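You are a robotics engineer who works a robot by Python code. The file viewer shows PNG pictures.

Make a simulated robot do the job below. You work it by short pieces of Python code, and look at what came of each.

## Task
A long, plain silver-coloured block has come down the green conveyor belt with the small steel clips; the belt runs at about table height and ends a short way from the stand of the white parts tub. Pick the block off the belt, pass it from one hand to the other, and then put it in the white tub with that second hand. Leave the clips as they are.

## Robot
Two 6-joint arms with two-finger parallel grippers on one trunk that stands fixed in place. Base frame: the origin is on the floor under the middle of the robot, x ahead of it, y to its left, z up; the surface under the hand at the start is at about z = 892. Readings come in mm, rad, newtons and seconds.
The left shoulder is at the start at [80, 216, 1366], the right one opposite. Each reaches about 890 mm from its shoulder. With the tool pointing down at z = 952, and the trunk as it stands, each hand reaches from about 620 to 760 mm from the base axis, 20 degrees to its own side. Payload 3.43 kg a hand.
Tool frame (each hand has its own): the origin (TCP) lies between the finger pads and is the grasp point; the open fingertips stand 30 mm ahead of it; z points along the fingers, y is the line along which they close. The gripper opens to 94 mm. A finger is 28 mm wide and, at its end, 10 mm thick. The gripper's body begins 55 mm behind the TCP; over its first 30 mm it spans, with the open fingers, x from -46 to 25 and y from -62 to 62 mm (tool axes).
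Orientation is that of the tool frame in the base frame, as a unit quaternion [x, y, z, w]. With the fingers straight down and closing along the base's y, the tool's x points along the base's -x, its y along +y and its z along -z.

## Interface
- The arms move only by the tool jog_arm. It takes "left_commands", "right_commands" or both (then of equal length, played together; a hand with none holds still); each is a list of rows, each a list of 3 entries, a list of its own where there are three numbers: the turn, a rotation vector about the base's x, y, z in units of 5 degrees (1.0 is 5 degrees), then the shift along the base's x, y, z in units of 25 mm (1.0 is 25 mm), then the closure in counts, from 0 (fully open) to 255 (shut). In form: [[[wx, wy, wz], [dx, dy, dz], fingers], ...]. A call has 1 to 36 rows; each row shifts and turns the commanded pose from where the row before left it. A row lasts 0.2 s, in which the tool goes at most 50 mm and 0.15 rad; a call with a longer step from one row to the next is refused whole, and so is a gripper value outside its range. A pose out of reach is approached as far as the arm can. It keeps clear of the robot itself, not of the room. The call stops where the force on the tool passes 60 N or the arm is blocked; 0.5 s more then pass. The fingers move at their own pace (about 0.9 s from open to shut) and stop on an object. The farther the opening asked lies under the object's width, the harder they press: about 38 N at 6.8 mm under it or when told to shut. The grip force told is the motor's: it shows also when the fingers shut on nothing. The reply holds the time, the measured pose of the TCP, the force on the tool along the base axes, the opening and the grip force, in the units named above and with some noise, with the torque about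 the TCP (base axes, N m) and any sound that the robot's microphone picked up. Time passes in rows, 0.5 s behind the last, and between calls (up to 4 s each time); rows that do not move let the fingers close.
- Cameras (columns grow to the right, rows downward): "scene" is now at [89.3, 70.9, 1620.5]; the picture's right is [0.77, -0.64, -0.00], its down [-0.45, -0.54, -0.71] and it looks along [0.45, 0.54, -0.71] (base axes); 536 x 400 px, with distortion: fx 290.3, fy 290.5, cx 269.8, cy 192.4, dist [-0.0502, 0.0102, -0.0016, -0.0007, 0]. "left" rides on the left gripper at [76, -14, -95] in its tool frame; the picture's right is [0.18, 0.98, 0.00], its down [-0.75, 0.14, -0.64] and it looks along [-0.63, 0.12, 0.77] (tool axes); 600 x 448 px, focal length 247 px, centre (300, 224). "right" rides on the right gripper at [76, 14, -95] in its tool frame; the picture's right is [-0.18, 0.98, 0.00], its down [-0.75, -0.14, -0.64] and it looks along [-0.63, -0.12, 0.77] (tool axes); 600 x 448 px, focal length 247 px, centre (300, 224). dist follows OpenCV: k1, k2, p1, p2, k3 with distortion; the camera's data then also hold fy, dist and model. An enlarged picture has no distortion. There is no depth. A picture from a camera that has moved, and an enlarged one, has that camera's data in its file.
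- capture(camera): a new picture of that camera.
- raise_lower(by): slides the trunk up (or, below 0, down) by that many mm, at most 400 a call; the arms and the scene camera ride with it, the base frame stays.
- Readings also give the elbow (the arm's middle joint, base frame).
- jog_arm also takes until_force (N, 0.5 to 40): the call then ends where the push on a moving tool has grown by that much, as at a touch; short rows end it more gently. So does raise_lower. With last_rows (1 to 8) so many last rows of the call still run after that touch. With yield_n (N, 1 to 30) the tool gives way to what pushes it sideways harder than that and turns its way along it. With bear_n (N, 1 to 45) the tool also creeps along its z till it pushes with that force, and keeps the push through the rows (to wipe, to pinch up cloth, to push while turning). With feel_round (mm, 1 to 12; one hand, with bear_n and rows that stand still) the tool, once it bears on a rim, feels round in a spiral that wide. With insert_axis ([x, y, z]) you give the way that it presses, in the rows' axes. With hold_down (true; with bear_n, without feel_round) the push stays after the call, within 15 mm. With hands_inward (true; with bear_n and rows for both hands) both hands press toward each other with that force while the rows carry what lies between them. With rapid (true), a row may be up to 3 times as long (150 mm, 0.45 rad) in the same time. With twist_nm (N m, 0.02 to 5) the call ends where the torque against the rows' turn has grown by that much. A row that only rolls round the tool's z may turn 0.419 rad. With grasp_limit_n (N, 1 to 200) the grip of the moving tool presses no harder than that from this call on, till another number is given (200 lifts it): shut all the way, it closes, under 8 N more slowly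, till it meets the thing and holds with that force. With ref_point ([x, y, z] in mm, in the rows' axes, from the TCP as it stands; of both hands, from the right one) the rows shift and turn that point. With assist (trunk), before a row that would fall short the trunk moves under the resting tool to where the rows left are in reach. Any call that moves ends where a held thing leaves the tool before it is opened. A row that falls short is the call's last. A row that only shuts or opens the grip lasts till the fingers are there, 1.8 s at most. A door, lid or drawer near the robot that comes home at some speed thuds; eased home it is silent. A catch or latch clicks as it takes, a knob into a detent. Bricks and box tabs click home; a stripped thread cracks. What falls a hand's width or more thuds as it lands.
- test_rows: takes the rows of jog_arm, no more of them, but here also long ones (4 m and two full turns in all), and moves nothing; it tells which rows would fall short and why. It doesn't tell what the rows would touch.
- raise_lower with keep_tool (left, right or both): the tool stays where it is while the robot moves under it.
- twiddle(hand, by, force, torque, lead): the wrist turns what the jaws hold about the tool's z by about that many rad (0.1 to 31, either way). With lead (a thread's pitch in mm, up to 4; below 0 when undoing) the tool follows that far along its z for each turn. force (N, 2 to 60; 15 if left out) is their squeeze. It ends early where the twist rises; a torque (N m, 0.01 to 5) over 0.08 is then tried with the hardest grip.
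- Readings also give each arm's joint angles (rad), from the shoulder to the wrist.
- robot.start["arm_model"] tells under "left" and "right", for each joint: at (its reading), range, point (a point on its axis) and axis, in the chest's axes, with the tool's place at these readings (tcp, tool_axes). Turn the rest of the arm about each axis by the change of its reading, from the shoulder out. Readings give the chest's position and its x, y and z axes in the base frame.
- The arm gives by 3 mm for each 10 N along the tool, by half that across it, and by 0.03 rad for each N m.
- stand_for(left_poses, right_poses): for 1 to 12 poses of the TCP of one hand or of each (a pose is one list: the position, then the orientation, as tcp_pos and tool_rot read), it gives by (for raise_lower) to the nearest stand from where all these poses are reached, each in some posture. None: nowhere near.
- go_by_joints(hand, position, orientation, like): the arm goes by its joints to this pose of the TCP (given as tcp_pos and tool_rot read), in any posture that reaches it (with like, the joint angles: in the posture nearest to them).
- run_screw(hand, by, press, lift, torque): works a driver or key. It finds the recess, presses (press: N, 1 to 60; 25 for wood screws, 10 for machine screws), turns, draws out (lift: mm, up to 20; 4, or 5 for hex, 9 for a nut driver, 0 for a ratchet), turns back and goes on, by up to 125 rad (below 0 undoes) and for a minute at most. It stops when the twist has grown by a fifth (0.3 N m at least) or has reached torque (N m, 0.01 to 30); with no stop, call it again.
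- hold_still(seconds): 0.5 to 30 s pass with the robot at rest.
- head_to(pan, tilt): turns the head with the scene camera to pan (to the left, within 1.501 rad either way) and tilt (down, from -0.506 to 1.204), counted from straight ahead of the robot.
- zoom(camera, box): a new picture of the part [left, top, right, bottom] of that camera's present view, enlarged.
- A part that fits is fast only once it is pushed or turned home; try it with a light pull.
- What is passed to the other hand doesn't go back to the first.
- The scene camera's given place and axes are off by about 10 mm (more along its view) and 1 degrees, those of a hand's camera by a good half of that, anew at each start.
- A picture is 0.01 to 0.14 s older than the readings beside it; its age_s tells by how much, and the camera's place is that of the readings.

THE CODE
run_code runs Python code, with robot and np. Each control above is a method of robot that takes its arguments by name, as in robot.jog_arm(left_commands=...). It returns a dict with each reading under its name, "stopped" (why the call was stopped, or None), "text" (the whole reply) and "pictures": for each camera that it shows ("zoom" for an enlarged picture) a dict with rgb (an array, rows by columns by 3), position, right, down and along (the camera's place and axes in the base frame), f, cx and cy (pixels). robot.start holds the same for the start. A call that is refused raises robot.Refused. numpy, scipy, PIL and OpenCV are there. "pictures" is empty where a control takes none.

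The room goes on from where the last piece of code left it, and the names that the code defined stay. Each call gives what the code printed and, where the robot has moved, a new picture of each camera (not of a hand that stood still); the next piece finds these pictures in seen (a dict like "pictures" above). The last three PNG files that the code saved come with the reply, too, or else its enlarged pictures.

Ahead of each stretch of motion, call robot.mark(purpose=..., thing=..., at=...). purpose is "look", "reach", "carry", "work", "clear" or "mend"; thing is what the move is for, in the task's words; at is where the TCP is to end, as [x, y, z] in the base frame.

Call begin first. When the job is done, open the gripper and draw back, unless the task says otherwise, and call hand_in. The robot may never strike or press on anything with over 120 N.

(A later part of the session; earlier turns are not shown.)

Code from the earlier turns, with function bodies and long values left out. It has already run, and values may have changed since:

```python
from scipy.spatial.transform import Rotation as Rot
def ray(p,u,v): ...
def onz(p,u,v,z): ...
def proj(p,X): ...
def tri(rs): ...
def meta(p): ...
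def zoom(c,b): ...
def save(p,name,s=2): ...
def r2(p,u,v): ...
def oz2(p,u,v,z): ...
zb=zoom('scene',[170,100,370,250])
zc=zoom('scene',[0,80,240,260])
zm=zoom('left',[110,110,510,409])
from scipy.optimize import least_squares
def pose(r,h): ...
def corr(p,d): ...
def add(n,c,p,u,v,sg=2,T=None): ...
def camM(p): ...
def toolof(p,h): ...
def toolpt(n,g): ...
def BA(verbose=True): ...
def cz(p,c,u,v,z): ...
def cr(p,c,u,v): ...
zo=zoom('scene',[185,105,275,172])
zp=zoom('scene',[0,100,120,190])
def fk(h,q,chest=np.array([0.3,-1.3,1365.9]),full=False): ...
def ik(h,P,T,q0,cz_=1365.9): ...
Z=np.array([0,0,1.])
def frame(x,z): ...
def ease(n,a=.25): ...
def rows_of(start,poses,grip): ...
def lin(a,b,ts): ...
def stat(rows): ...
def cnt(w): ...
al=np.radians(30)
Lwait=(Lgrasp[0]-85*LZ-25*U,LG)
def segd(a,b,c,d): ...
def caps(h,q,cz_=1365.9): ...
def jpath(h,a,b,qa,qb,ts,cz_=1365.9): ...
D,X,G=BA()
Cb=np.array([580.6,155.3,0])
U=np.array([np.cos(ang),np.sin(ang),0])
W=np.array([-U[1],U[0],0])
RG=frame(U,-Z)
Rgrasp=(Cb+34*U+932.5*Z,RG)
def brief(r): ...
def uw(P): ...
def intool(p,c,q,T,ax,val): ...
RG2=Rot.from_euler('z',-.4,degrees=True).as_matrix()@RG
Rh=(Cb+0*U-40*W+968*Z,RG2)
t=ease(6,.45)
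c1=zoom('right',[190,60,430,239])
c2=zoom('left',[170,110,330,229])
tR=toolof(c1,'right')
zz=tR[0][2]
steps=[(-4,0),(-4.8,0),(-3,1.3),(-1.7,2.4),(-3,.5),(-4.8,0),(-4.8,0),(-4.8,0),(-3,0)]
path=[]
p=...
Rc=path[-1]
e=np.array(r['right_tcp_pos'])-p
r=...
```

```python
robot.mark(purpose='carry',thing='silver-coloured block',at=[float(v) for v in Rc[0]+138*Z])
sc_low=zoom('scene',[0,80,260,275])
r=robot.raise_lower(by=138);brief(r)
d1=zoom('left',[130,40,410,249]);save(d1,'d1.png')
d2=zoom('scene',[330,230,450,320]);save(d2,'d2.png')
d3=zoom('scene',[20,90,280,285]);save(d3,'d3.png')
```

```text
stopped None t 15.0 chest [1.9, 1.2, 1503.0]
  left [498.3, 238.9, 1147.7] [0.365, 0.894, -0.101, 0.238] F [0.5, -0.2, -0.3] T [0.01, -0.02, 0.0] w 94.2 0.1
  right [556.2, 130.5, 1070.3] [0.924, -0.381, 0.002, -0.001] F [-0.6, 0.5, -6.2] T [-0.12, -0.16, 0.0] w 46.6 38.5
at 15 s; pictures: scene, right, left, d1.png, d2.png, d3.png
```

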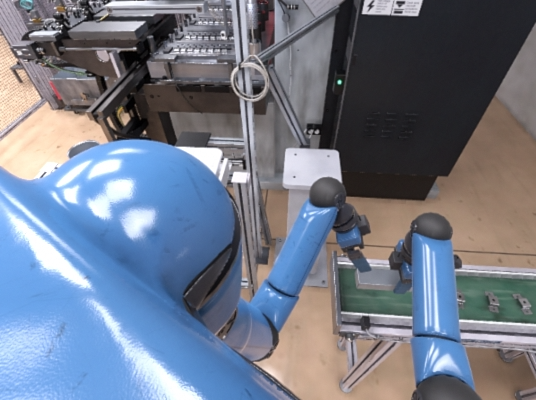

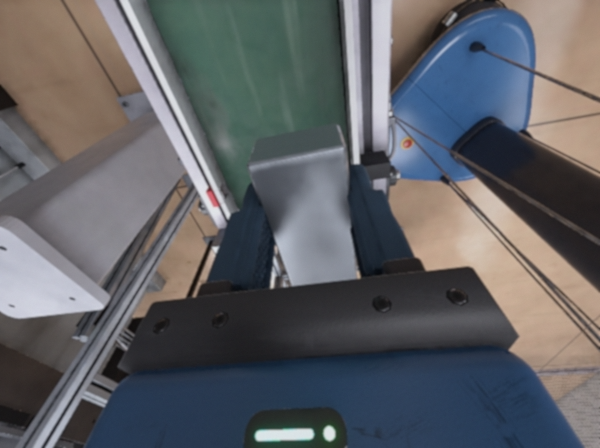

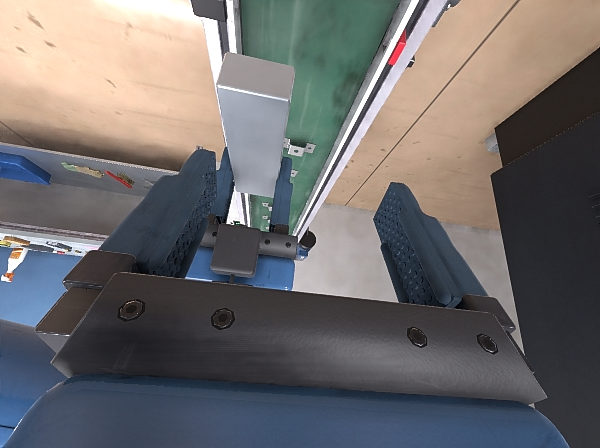

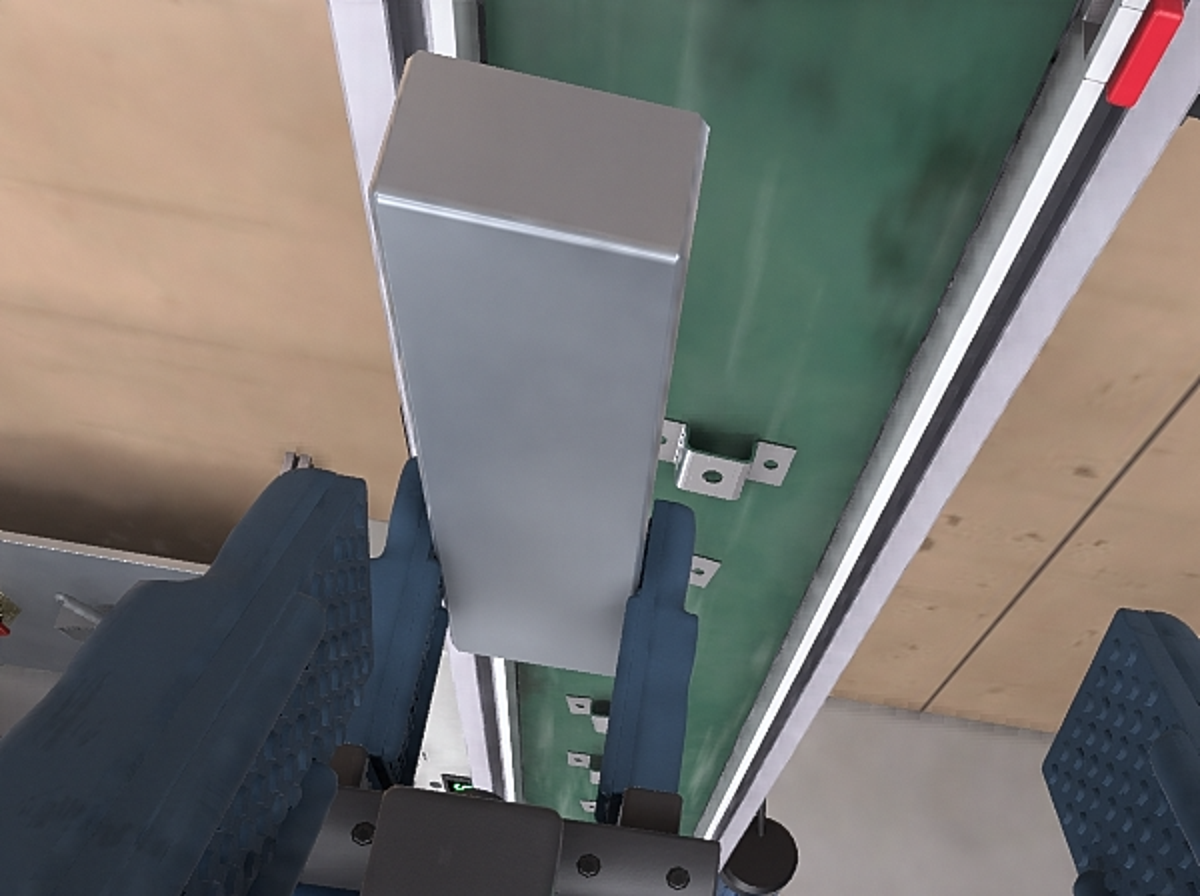

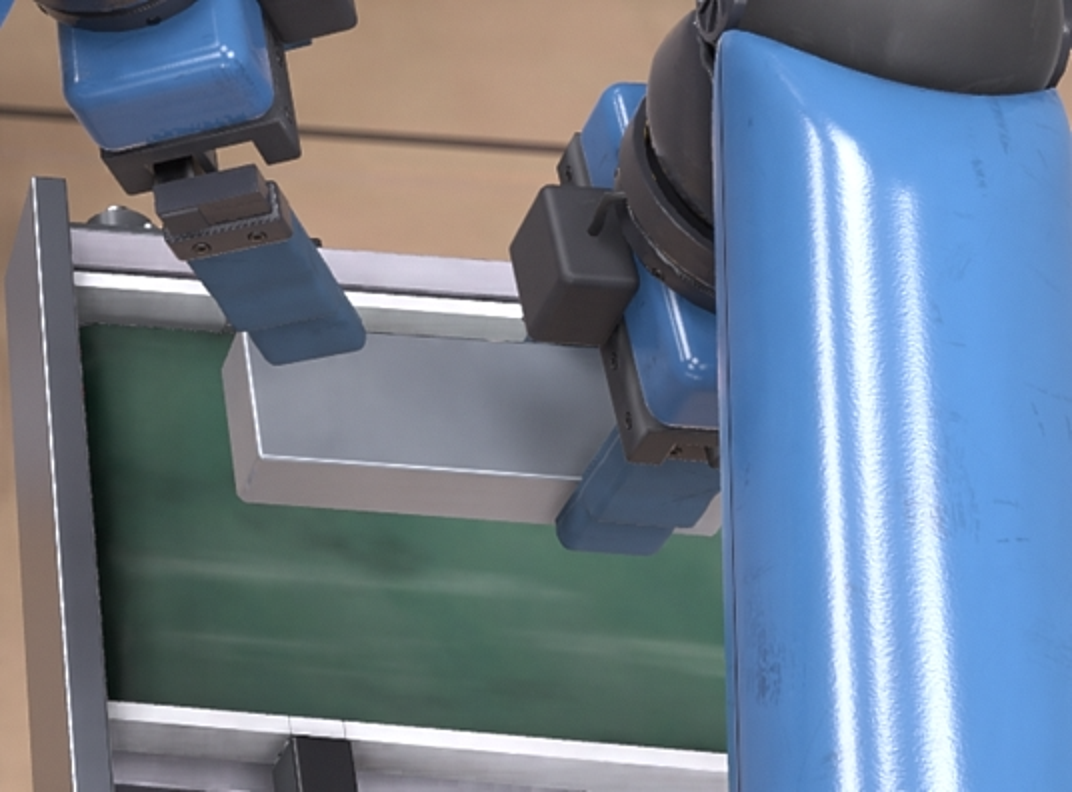

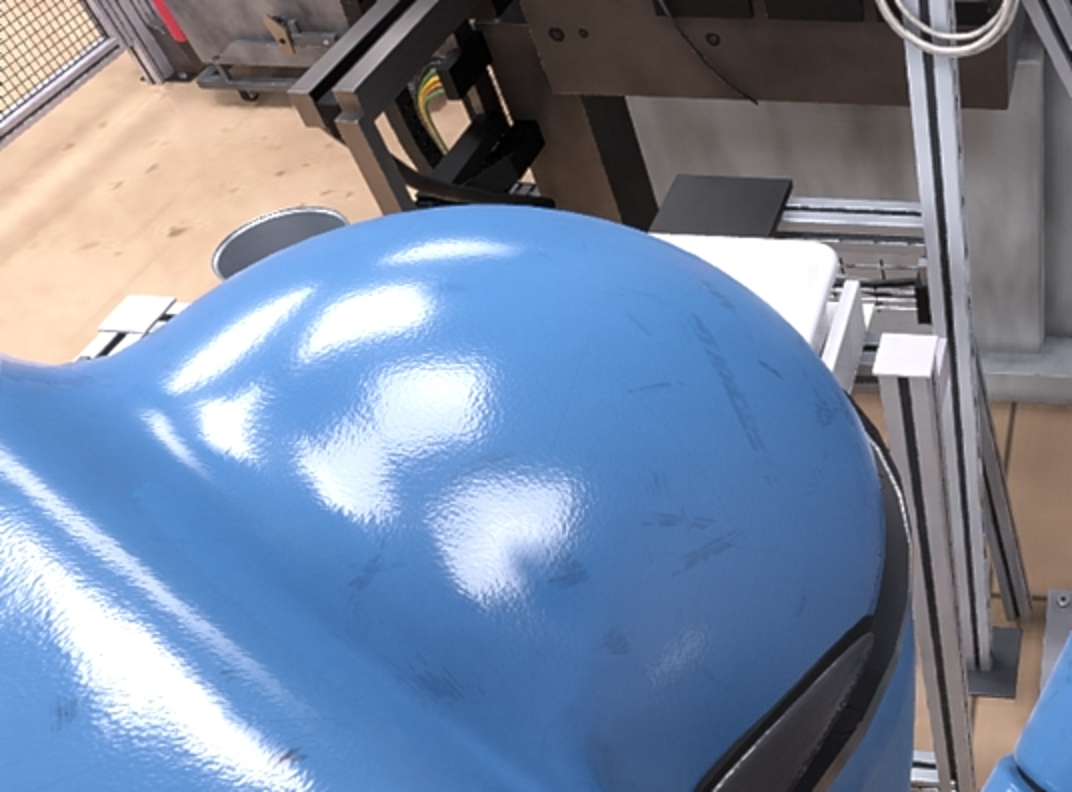

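```python
d4=zoom('scene',[185,135,275,202]);save(d4,'d4.png')
d5=zoom('scene',[270,135,360,202]);save(d5,'d5.png')
d6=zoom('scene',[10,130,100,197]);save(d6,'d6.png')
def fitbox(obs,c0,R0_,dims=(143.3,46.2,30.5)):
    h=np.array(dims)/2
    def f(x):
        R=Rot.from_rotvec(x[3:]).as_matrix()@R0_;o=[]
        for p,c,sg,q in obs: o+=list(proj(corr(p,D[c]),x[:3]+R@(h*sg))-(np.array(q)-.5)/2)
        return o
    so=least_squares(f,np.r_[c0,0,0,0]);return so.x[:3],Rot.from_rotvec(so.x[3:]).as_matrix()@R0_,np.abs(so.fun).max()
B0=np.array([U,W,Z]).T
ob=[(d1,'left',(-1,-1,1),(367,192)),(d1,'left',(-1,1,1),(688,260)),(d1,'left',(-1,-1,-1),(412,47)),(d1,'left',(-1,1,-1),(711,116)),(d1,'left',(1,-1,1),(453,650))]
bc,bR,e=fitbox(ob,Cb+1050*Z,B0);print(uw(bc),np.degrees(Rot.from_matrix(B0.T@bR).as_rotvec()),e)
ob+=[(d2,'scene',(-1,-1,1),(261,456)),(d2,'scene',(-1,-1,-1),(240,501))]
bc,bR,e=fitbox(ob,Cb+1050*Z,B0);print(uw(bc),np.degrees(Rot.from_matrix(B0.T@bR).as_rotvec()),e)
print('left tool',uw(toolof(d1,'left')[0]),'right',uw(pose(r,'right')[0]))
```

```text
[ -34.   -35.8 1047.6] [ 0.507 -0.373  0.254] 0.6248354349199872
[ -34.5  -35.7 1048.1] [ 0.389 -0.235  0.223] 1.3702629659526053
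left tool [-117.6    1.  1147.5] right [   0.3  -34.8 1070.3]
at 15 s; pictures: d4.png, d5.png, d6.png
```

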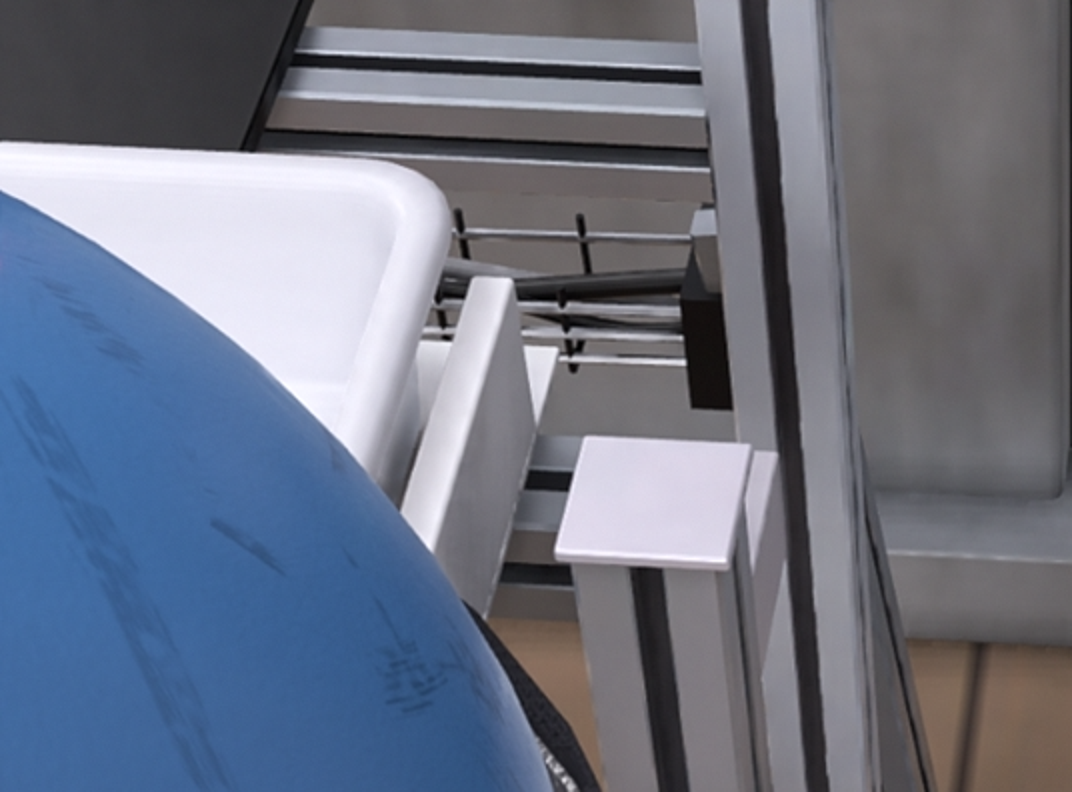

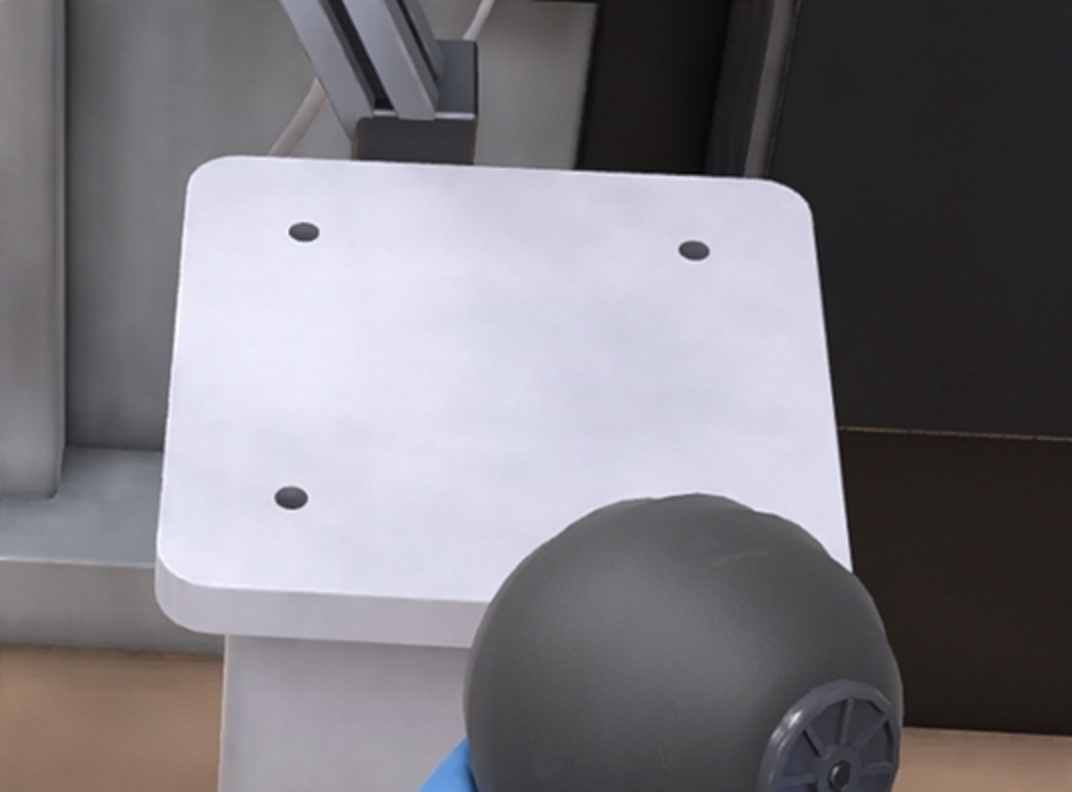

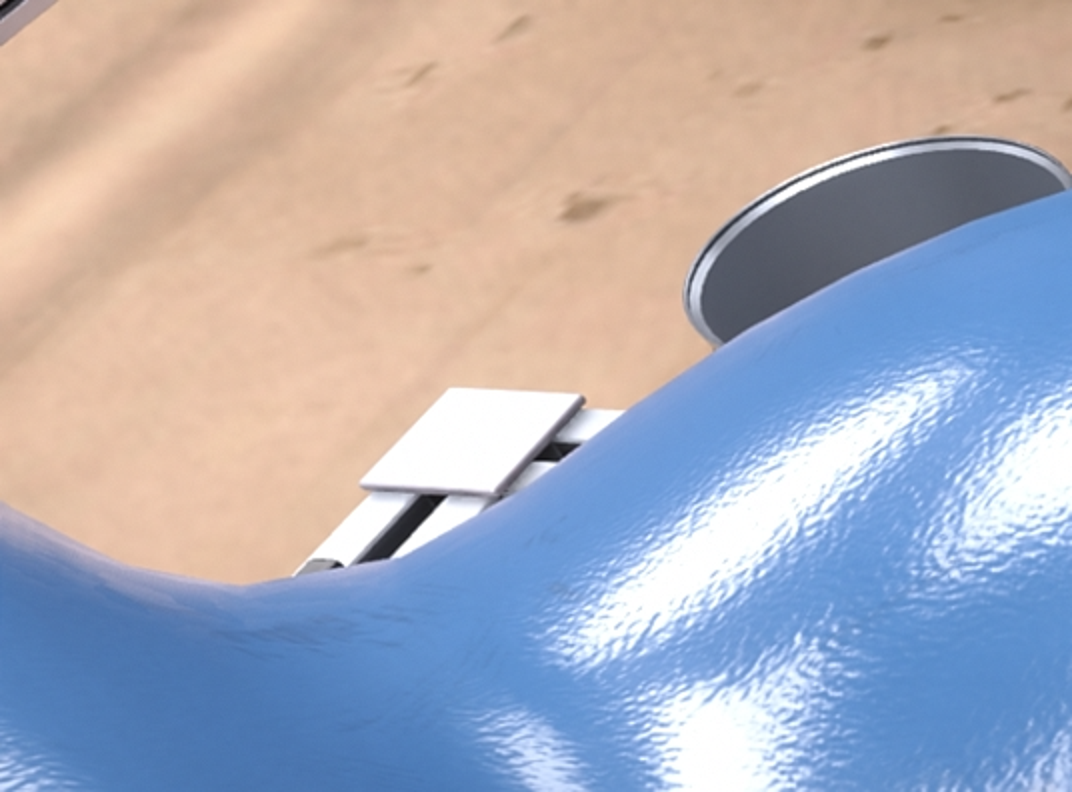

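```python
def t2(p,a,q,b,c1='scene',c2='scene'):
    Xx,e=tri([cr(p,c1,*a),cr(q,c2,*b)]);return Xx.round(1),uw(Xx),round(e[0],1)
print('check pedf',t2(zb,(864,172),d5,(694,250)),X['pedf'])
print('cap1',t2(zo,(534,418),d4,(584,436)),t2(zo,(692,546),d4,(729,566)))
print('guide top',t2(zo,(457,263),d4,(512,279)),'plate',t2(zo,(513,364),d4,(559,348)))
print('cap2',t2(zp,(237,292),d6,(450,388)),t2(zp,(157,362),d6,(360,484)))
print('tub corner',t2(zo,(368,153),d4,(428,177)),'inner',t2(zo,(325,180),d4,(390,205)))
print('wall foot',t2(zo,(250,392),d4,(345,383)))
for z in (1090,1110,1130):
    print(z,[uw(cz(zc,'scene',*q,z)) for q in [(500,151),(900,167),(420,185),(260,358),(216,412),(962,215),(925,340)]])
for z in (1020,1040):
    print('floor',z,[uw(cz(zc,'scene',*q,z)) for q in [(520,245),(920,262)]])
```

```text
check pedf (array([984.8, 732.1, 865. ]), array([-122. ,  693.7,  865. ]), 0.6) [983.905 731.937 865.582]
cap1 (array([ 462. ,  744.2, 1064.1]), array([-500.3,  332.6, 1064.1]), 0.4) (array([ 462.4,  671.6, 1063.3]), array([-448.6,  281.5, 1063.3]), 0.4)
guide top (array([ 484.6,  815.4, 1068. ]), array([-534.7,  398.9, 1068. ]), 0.5) plate (array([ 513.7,  843.1, 1004.6]), array([-533.6,  439.1, 1004.6]), 0.3)
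cap2 (array([ -53.1, 1253.5, 1064.1]), array([-1224.6,   328.5,  1064.1]), 0.3) (array([ -86. , 1219.3, 1064. ]), array([-1223.7,   281. ,  1064. ]), 0.1)
tub corner (array([ 481.9,  854.1, 1086.9]), array([-564. ,  424.3, 1086.9]), 0.1) inner (array([ 464.8,  849.9, 1087. ]), array([-573. ,  409.3, 1087. ]), 0.2)
wall foot (array([ 432.9,  849.1, 1030.1]), array([-595. ,  386.1, 1030.1]), 4.3)
1090 [array([-952.4,  428.5, 1090. ]), array([-615.9,  429. , 1090. ]), array([-992.2,  374.7, 1090. ]), array([-989.7,  162.3, 1090. ]), array([-985.1,  108.7, 1090. ]), array([-551. ,  365.9, 1090. ]), array([-543.3,  216.3, 1090. ])]
1110 [array([-927.8,  396.9, 1110. ]), array([-603.9,  397.4, 1110. ]), array([-966.1,  345.1, 1110. ]), array([-963.7,  140.6, 1110. ]), array([-959.4,   89. , 1110. ]), array([-541.5,  336.6, 1110. ]), array([-534.1,  192.6, 1110. ])]
1130 [array([-903.3,  365.2, 1130. ]), array([-592. ,  365.7, 1130. ]), array([-940.1,  315.5, 1130. ]), array([-937.8,  118.9, 1130. ]), array([-933.6,   69.4, 1130. ]), array([-531.9,  307.3, 1130. ]), array([-524.9,  168.9, 1130. ])]
floor 1020 [array([-949.3,  396.1, 1020. ]), array([-604.1,  398.3, 1020. ])]
floor 1040 [array([-927.7,  369.3, 1040. ]), array([-593.9,  371.4, 1040. ])]
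at 15 s; pictures: none, as the robot has not moved
```

```python
Lc=(Lwait[0]+138*Z,Lwait[1]);Rc=(Rc[0]+138*Z,Rc[1])
print(uw(Lc[0]))
LZ=U*np.sin(al)-Z*np.cos(al);LG=frame(-U,LZ)
tipL=Cb-65*U-35.8*W+1043*Z;Lg=(tipL-30*LZ,LG)
t=ease(9,.4);path=lin(Lc,Lg,t)
dw=(Lg[0]-Lc[0])@W
sm=lambda x:np.clip(x,0,1)**2*(3-2*np.clip(x,0,1))
path=[(p+W*dw*((1-(1-min(1,tt/.75))**2)-tt),R) for (p,R),tt in zip(path,t)]
print([uw(p) for p,_ in path])
rows=rows_of(Lc,path,np.minimum(1,t*1.2)*cnt(72))
tx=robot.test_rows(left_commands=rows)['text'];print(tx)
if 'every row' in tx:
    robot.mark(purpose='reach',thing='silver-coloured block',at=[float(v) for v in Lg[0]])
    r=robot.jog_arm(left_commands=rows);brief(r);Lc=Lg;print(uw(pose(r,'left')[0]))
    e2=zoom('scene',[335,215,455,305]);save(e2,'e2.png')
    e1=zoom('left',[120,40,480,309]);save(e1,'e1.png')
```

```text
[-117.1    0.6 1147.1]
[array([-116.4,   -1.1, 1145.7]), array([-113.4,   -8.4, 1139.4]), array([-108.1,  -19.1, 1128.2]), array([-101.7,  -28.5, 1114.7]), array([ -95.4,  -34.1, 1101.3]), array([ -89. ,  -35.8, 1087.9]), array([ -83.7,  -35.8, 1076.7]), array([ -80.6,  -35.8, 1070.3]), array([ -80. ,  -35.8, 1069. ])]
every row is in reach
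stopped None t 18.2 chest [2.0, 1.1, 1503.0]
  left [498.1, 185.9, 1070.4] [0.37, 0.892, -0.1, 0.239] F [-0.3, -0.6, 0.4] T [0.0, 0.0, 0.0] w 71.0 0.1
  right [556.3, 130.4, 1070.8] [0.924, -0.381, 0.002, -0.001] F [-0.1, -0.3, -5.9] T [-0.14, -0.16, 0.03] w 46.6 38.5
[ -80.   -36.7 1070.4]
at 18 s; pictures: scene, left, e2.png, e1.png
```

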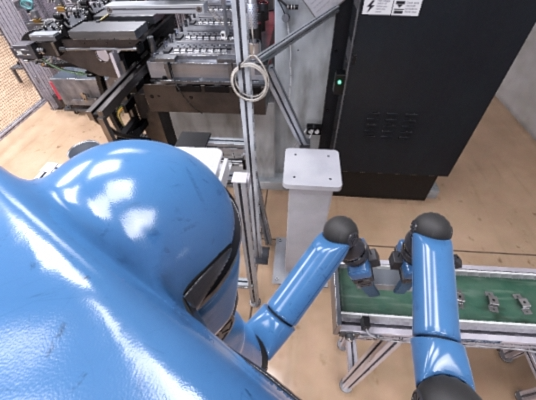

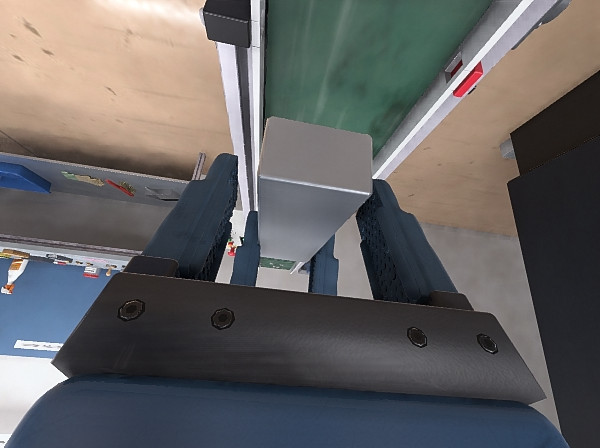

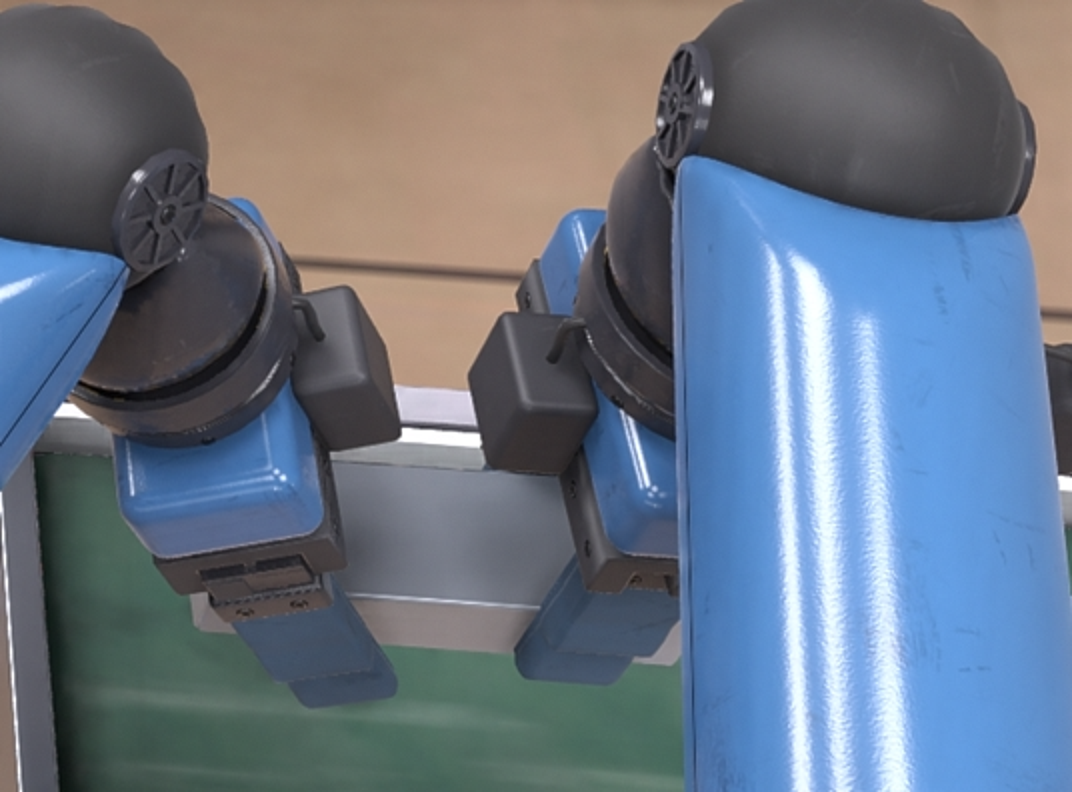

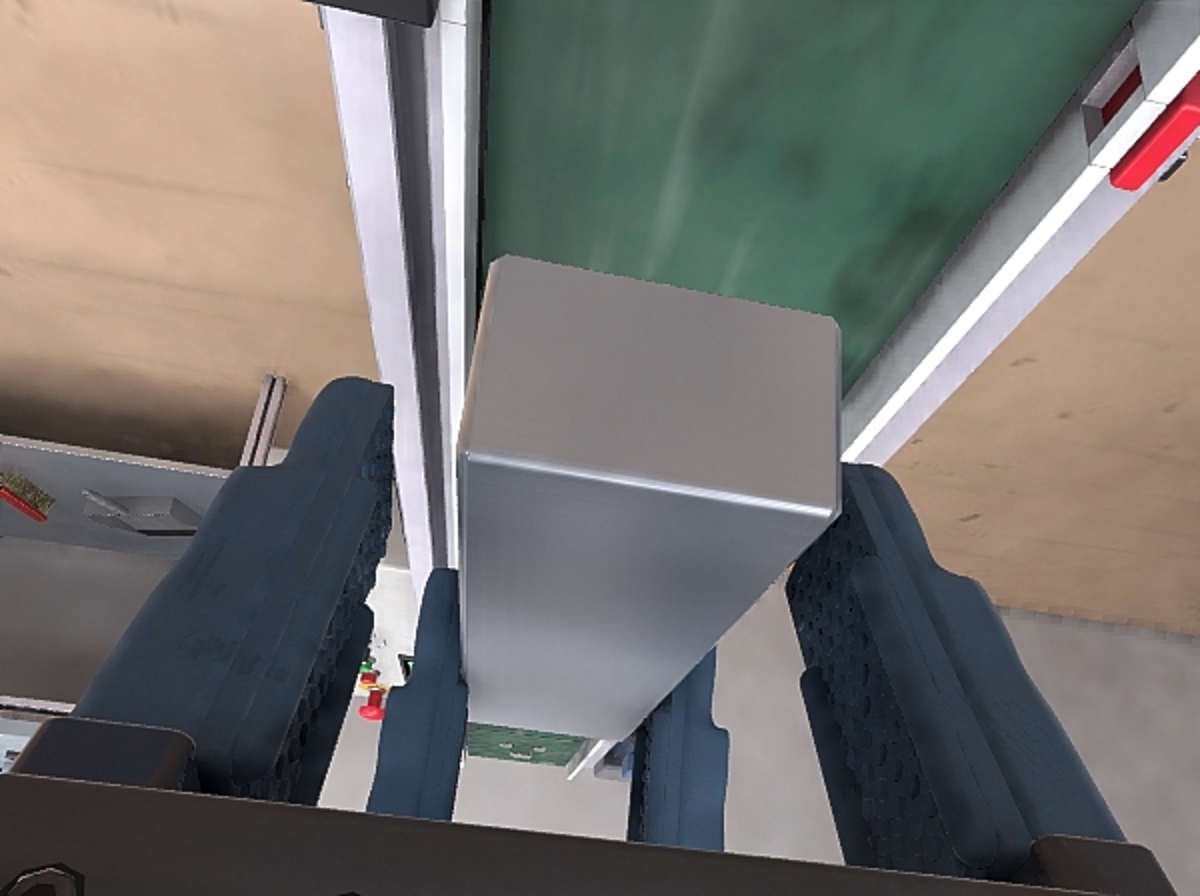

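```python
ob=[(e1,'left',(-1,-1,1),(455,451)),(e1,'left',(-1,1,1),(842,516)),(e1,'left',(-1,-1,-1),(494,251)),(e1,'left',(-1,1,-1),(842,319)),(e1,'left',(1,1,1),(627,741)),(e1,'left',(1,-1,1),(466,721))]
bc,bR,e=fitbox(ob,Cb+1050*Z,B0);tL=toolof(e1,'left')
print(uw(bc),np.degrees(Rot.from_matrix(B0.T@bR).as_rotvec()),e,'tip in block frame',bR.T@(tL[0]+30*tL[1][:,2]-bc))
off=bR.T@(tL[0]+20*tL[1][:,2]-bc)
if abs(off[1])<2.5:
    r=robot.jog_arm(left_commands=[[[0,0,0],[0,0,0],255]]);brief(r)
```

```text
[ -34.3  -35.1 1049.1] [ 0.65  -0.342  0.422] 1.743609493239262 tip in block frame [-32.256  -1.18   -3.943]
stopped None t 19.4 chest [1.9, 1.0, 1503.0]
  left [498.7, 186.3, 1071.4] [0.369, 0.893, -0.1, 0.238] F [-1.0, 2.9, 0.8] T [-0.03, 0.06, -0.07] w 50.3 38.2
  right [556.8, 130.2, 1070.3] [0.924, -0.381, 0.001, -0.001] F [-0.4, -3.2, -6.4] T [-0.15, -0.23, 0.21] w 46.6 37.4
  left_mean force: [-0.12, 1.23, 0.15]
  right_mean force: [-0.17, -1.05, -5.62]
at 19 s; pictures: scene, left
```

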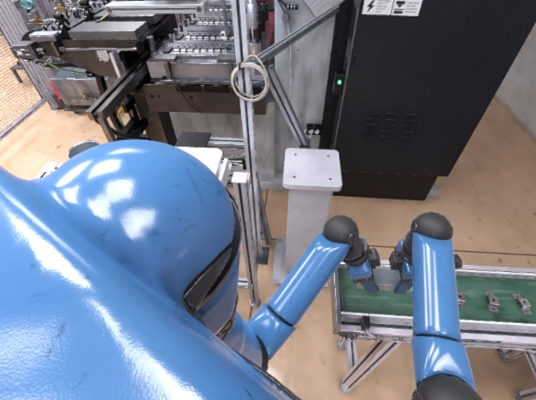

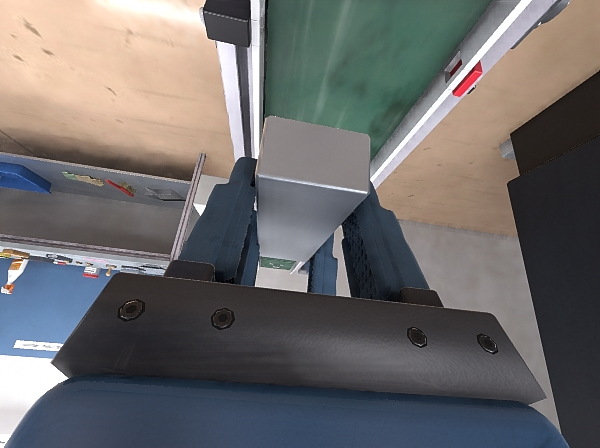

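```python
f1=zoom('left',[205,140,305,215]);save(f1,'f1.png')
f2=zoom('left',[200,140,440,319]);save(f2,'f2.png')
f3=zoom('right',[220,190,400,324]);save(f3,'f3.png')
tL=toolof(zm,'left')
for q in [(866,312),(880,300),(812,405),(990,575)]: print(q,intool(zm,'left',q,tL,1,45.8),intool(zm,'left',q,tL,1,47.8))
```

```text
(866, 312) [10.  45.8  5.3] [ 7.9 47.8  8.5]
(880, 300) [13.8 45.8  3.5] [11.8 47.8  6.6]
(812, 405) [-12.3  45.8   5.9] [-15.1  47.8   9.1]
(990, 575) [  9.3  45.8 -42.5] [  7.1  47.8 -41. ]
at 19 s; pictures: f1.png, f2.png, f3.png
```

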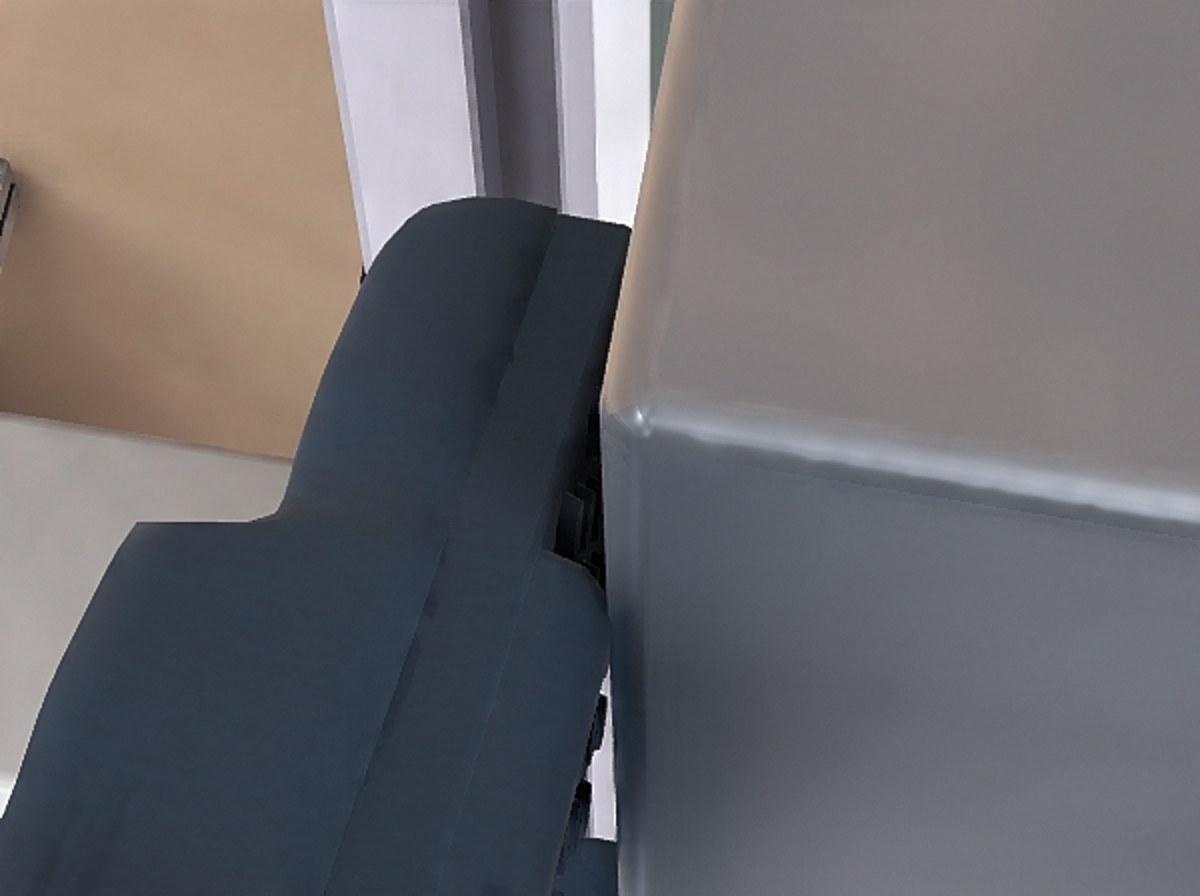

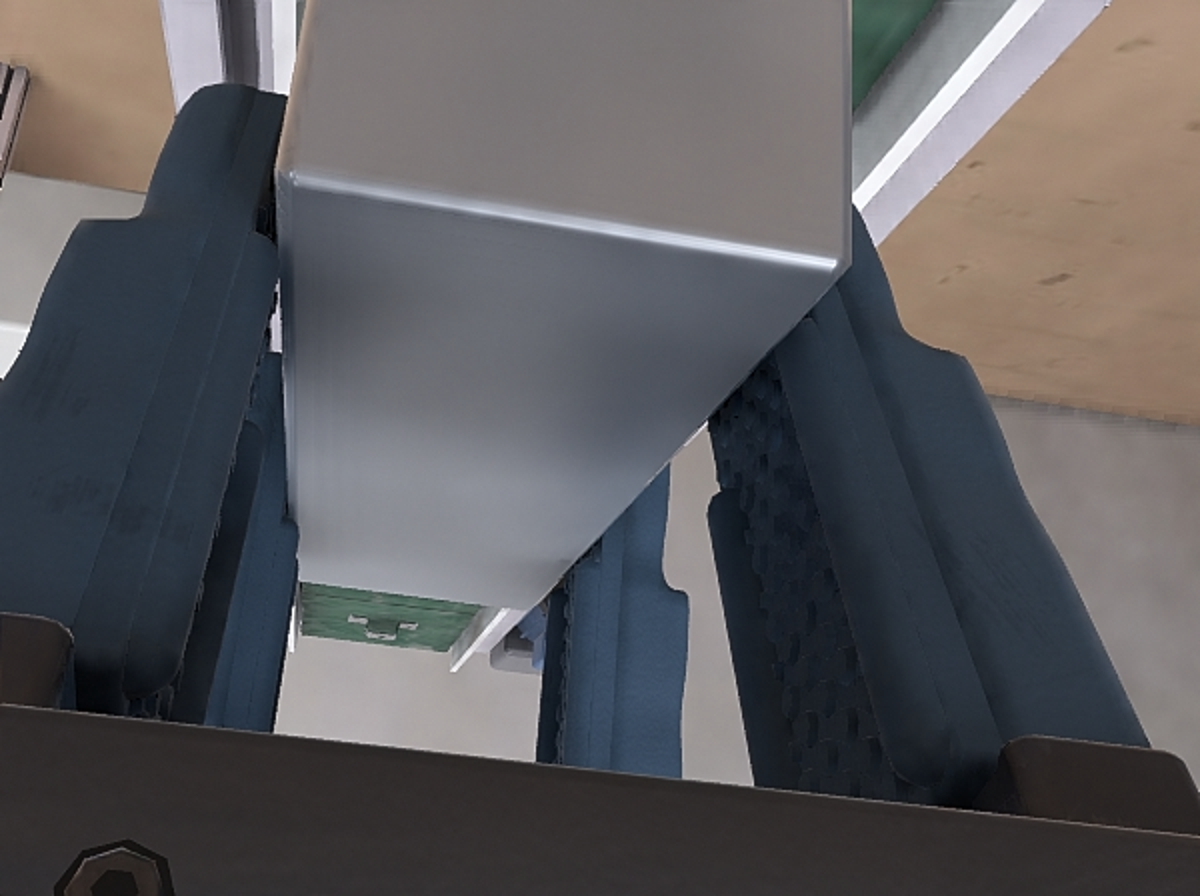

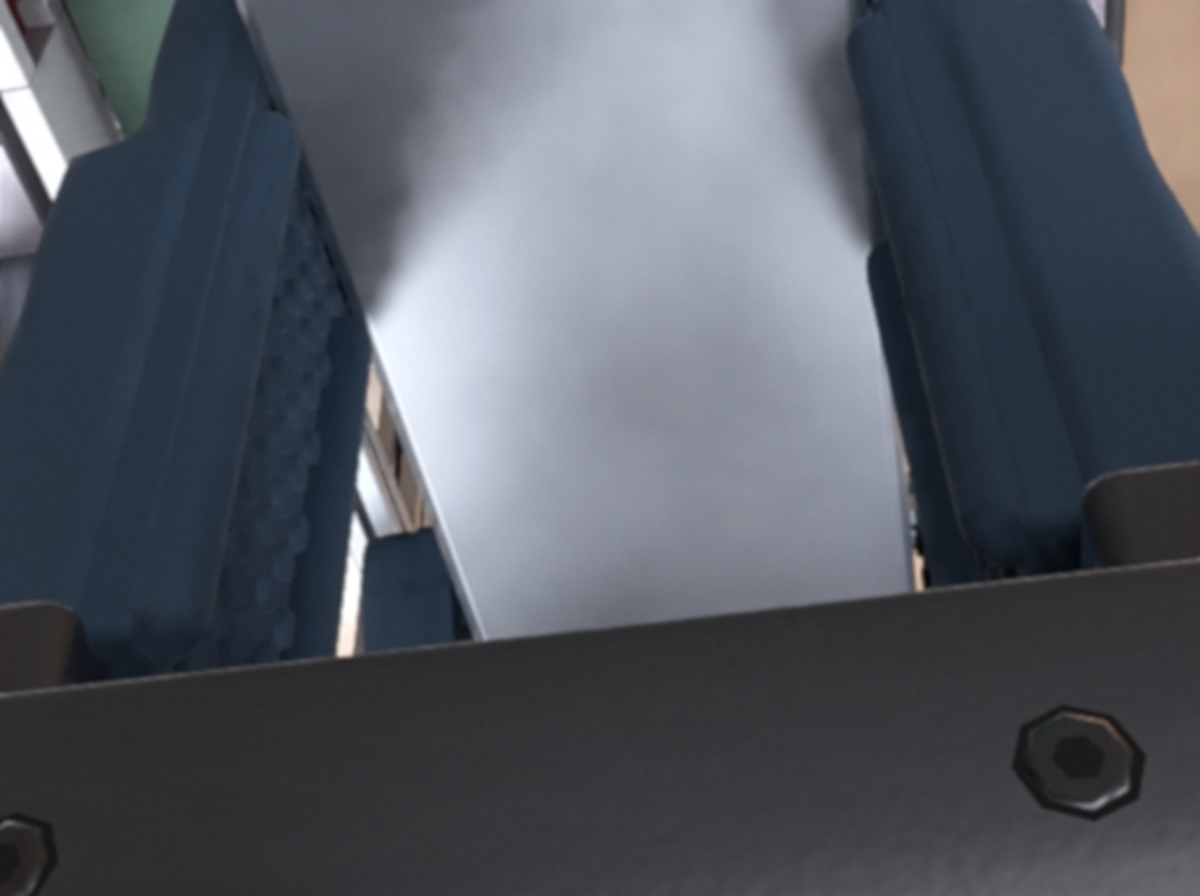

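```python
tL=toolof(f1,'left')
rid=[intool(f1,'left',q,tL,0,13.3) for q in [(540,552),(590,572),(609,625)]];print(rid)
ob=[(f2,'left',(-1,-1,1),(273,171)),(f2,'left',(-1,1,1),(853,269)),(f2,'left',(1,1,1),(533,612)),(f2,'left',(1,-1,1),(291,580))]
bc2,bR2,e=fitbox(ob,bc,bR);print(uw(bc2),np.degrees(Rot.from_matrix(B0.T@bR2).as_rotvec()),e)
for c_,R_ in ((bc,bR),(bc2,bR2)): print([(R_.T@(tL[0]+tL[1]@q-c_))[2]-15.25 for q in rid])
Ln=(Lc[0]+5.3*Z+0.8*W,Lc[1])
robot.mark(purpose='mend',thing='silver-coloured block',at=[float(v) for v in Ln[0]])
z0=[0,0,0]
rows=[[z0,z0,cnt(59)]]+rows_of(Lc,lin(Lc,Ln,[.5,1]),cnt(59))+[[z0,z0,cnt(59)],[z0,z0,255]]
r=robot.jog_arm(left_commands=rows);brief(r);Lc=Ln
f1b=zoom('left',[205,130,305,205]);save(f1b,'f1.png')
f2b=zoom('left',[170,90,450,299]);save(f2b,'f2.png')
```

```text
[array([ 13.3, -26.1,   4.2]), array([ 13.3, -24.1,   3.4]), array([ 13.3, -23. ,   0.1])]
[ -34.7  -35.5 1049.2] [ 0.416 -0.362  0.143] 1.1168050586590539
[np.float64(-2.6294104026691), np.float64(-1.9611683575815206), np.float64(0.8927141008527251)]
[np.float64(-2.8168542784195676), np.float64(-2.140239368488505), np.float64(0.718904367948987)]
stopped None t 21.8 chest [1.9, 1.0, 1503.0]
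  left [498.9, 187.7, 1076.5] [0.369, 0.893, -0.101, 0.237] F [-0.9, 2.9, -0.7] T [-0.03, 0.0, 0.05] w 46.4 38.1
  right [557.3, 130.1, 1070.4] [0.923, -0.385, 0.0, 0.0] F [0.5, -1.2, -5.5] T [-0.1, -0.14, 0.04] w 46.6 37.5
  left_mean force: [-0.56, 0.96, 0.13]
  right_mean force: [0.43, -0.81, -5.64]
at 22 s; pictures: scene, left, f1.png, f2.png
```

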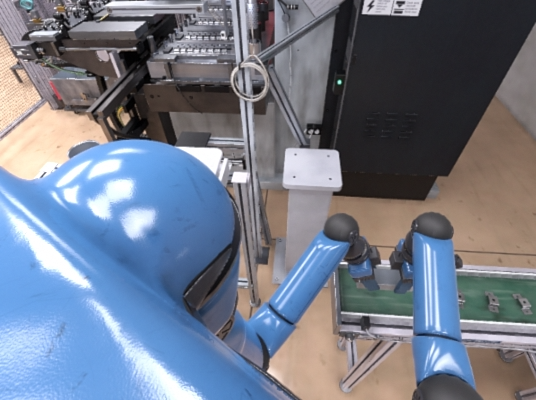

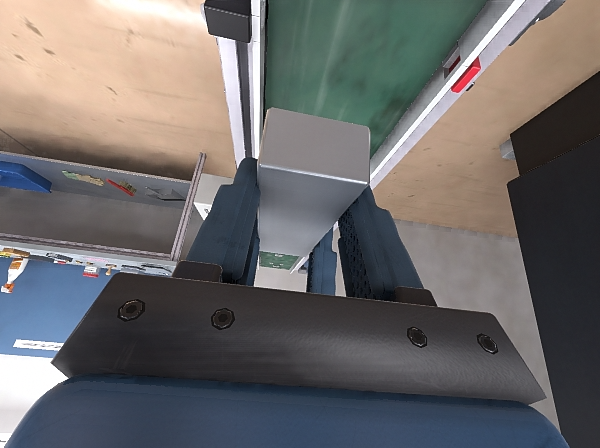

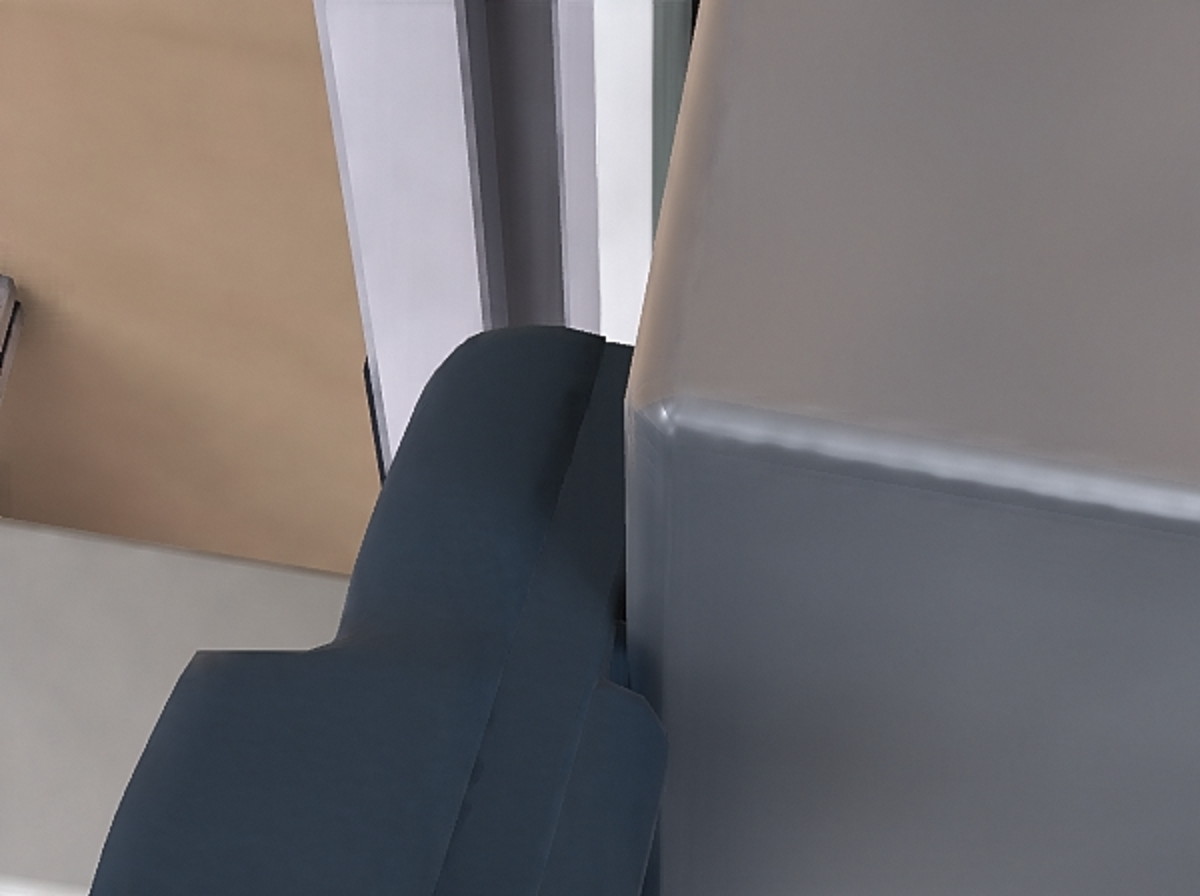

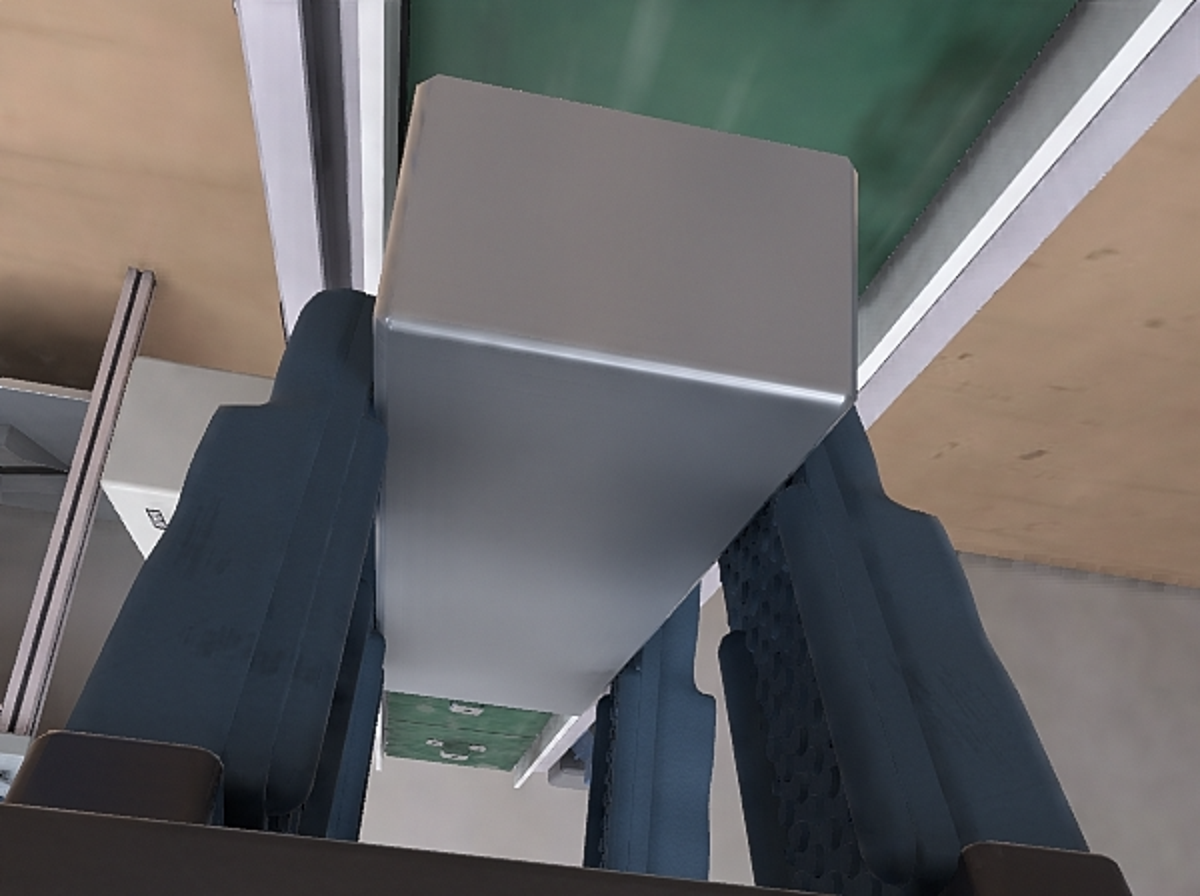

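```python
Rpark=(np.array([620,-40,1145.]),Rc[1])
def bez(P,t):
    P=[np.array(p,float) for p in P]
    while len(P)>1: P=[a+(b-a)*t for a,b in zip(P,P[1:])]
    return P[0]
t=ease(10,.4)
path=[(bez([Rc[0],Rc[0]+60*Z+25*U,Rc[0]+78*Z+60*U,Rpark[0]],tt),Rc[1]) for tt in t]
print([uw(p) for p,_ in path])
rows=rows_of(Rc,path,0);print(stat(rows))
tx=robot.test_rows(right_commands=rows)['text'];print(tx)
robot.mark(purpose='clear',thing='silver-coloured block',at=[float(v) for v in Rpark[0]])
r=robot.jog_arm(right_commands=[[z0,z0,cnt(75)]]);brief(r)
if 'every row' in tx and r['left_wrist_force'][2]<-4 and abs(r['left_gripper_width']-46.4)<1.5:
    r=robot.jog_arm(right_commands=rows);brief(r);Rc=Rpark
g1=zoom('left',[170,90,450,299]);save(g1,'g1.png')
```

```text
[array([   1. ,  -35.8, 1074.5]), array([   6. ,  -35.8, 1085.3]), array([  16.2,  -36.4, 1102.5]), array([  32. ,  -38.9, 1120. ]), array([  52.6,  -45.1, 1133. ]), array([  79.1,  -56.7, 1141.2]), array([ 111.7,  -74.7, 1145.2]), array([ 142.6,  -94.2, 1145.8]), array([ 161.8, -107.3, 1145.2]), array([ 166. , -110.2, 1145. ])]
(np.float64(37.40271856304402), np.float64(0.0))
every row is in reach
stopped None t 23.5 chest [1.9, 1.1, 1503.0]
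  left [499.0, 185.7, 1074.4] [0.37, 0.894, -0.099, 0.234] F [-0.3, -0.4, -0.3] T [0.16, 0.21, -0.02] w 46.4 37.9
  right [555.9, 128.8, 1070.3] [0.923, -0.385, 0.0, 0.001] F [-0.2, -0.4, 0.0] T [0.03, -0.01, -0.01] w 75.3 0.1
  left_mean force: [-0.19, 0.57, 0.03]
  right_mean force: [0.32, -0.44, -1.19]
at 24 s; pictures: scene, right, g1.png
```

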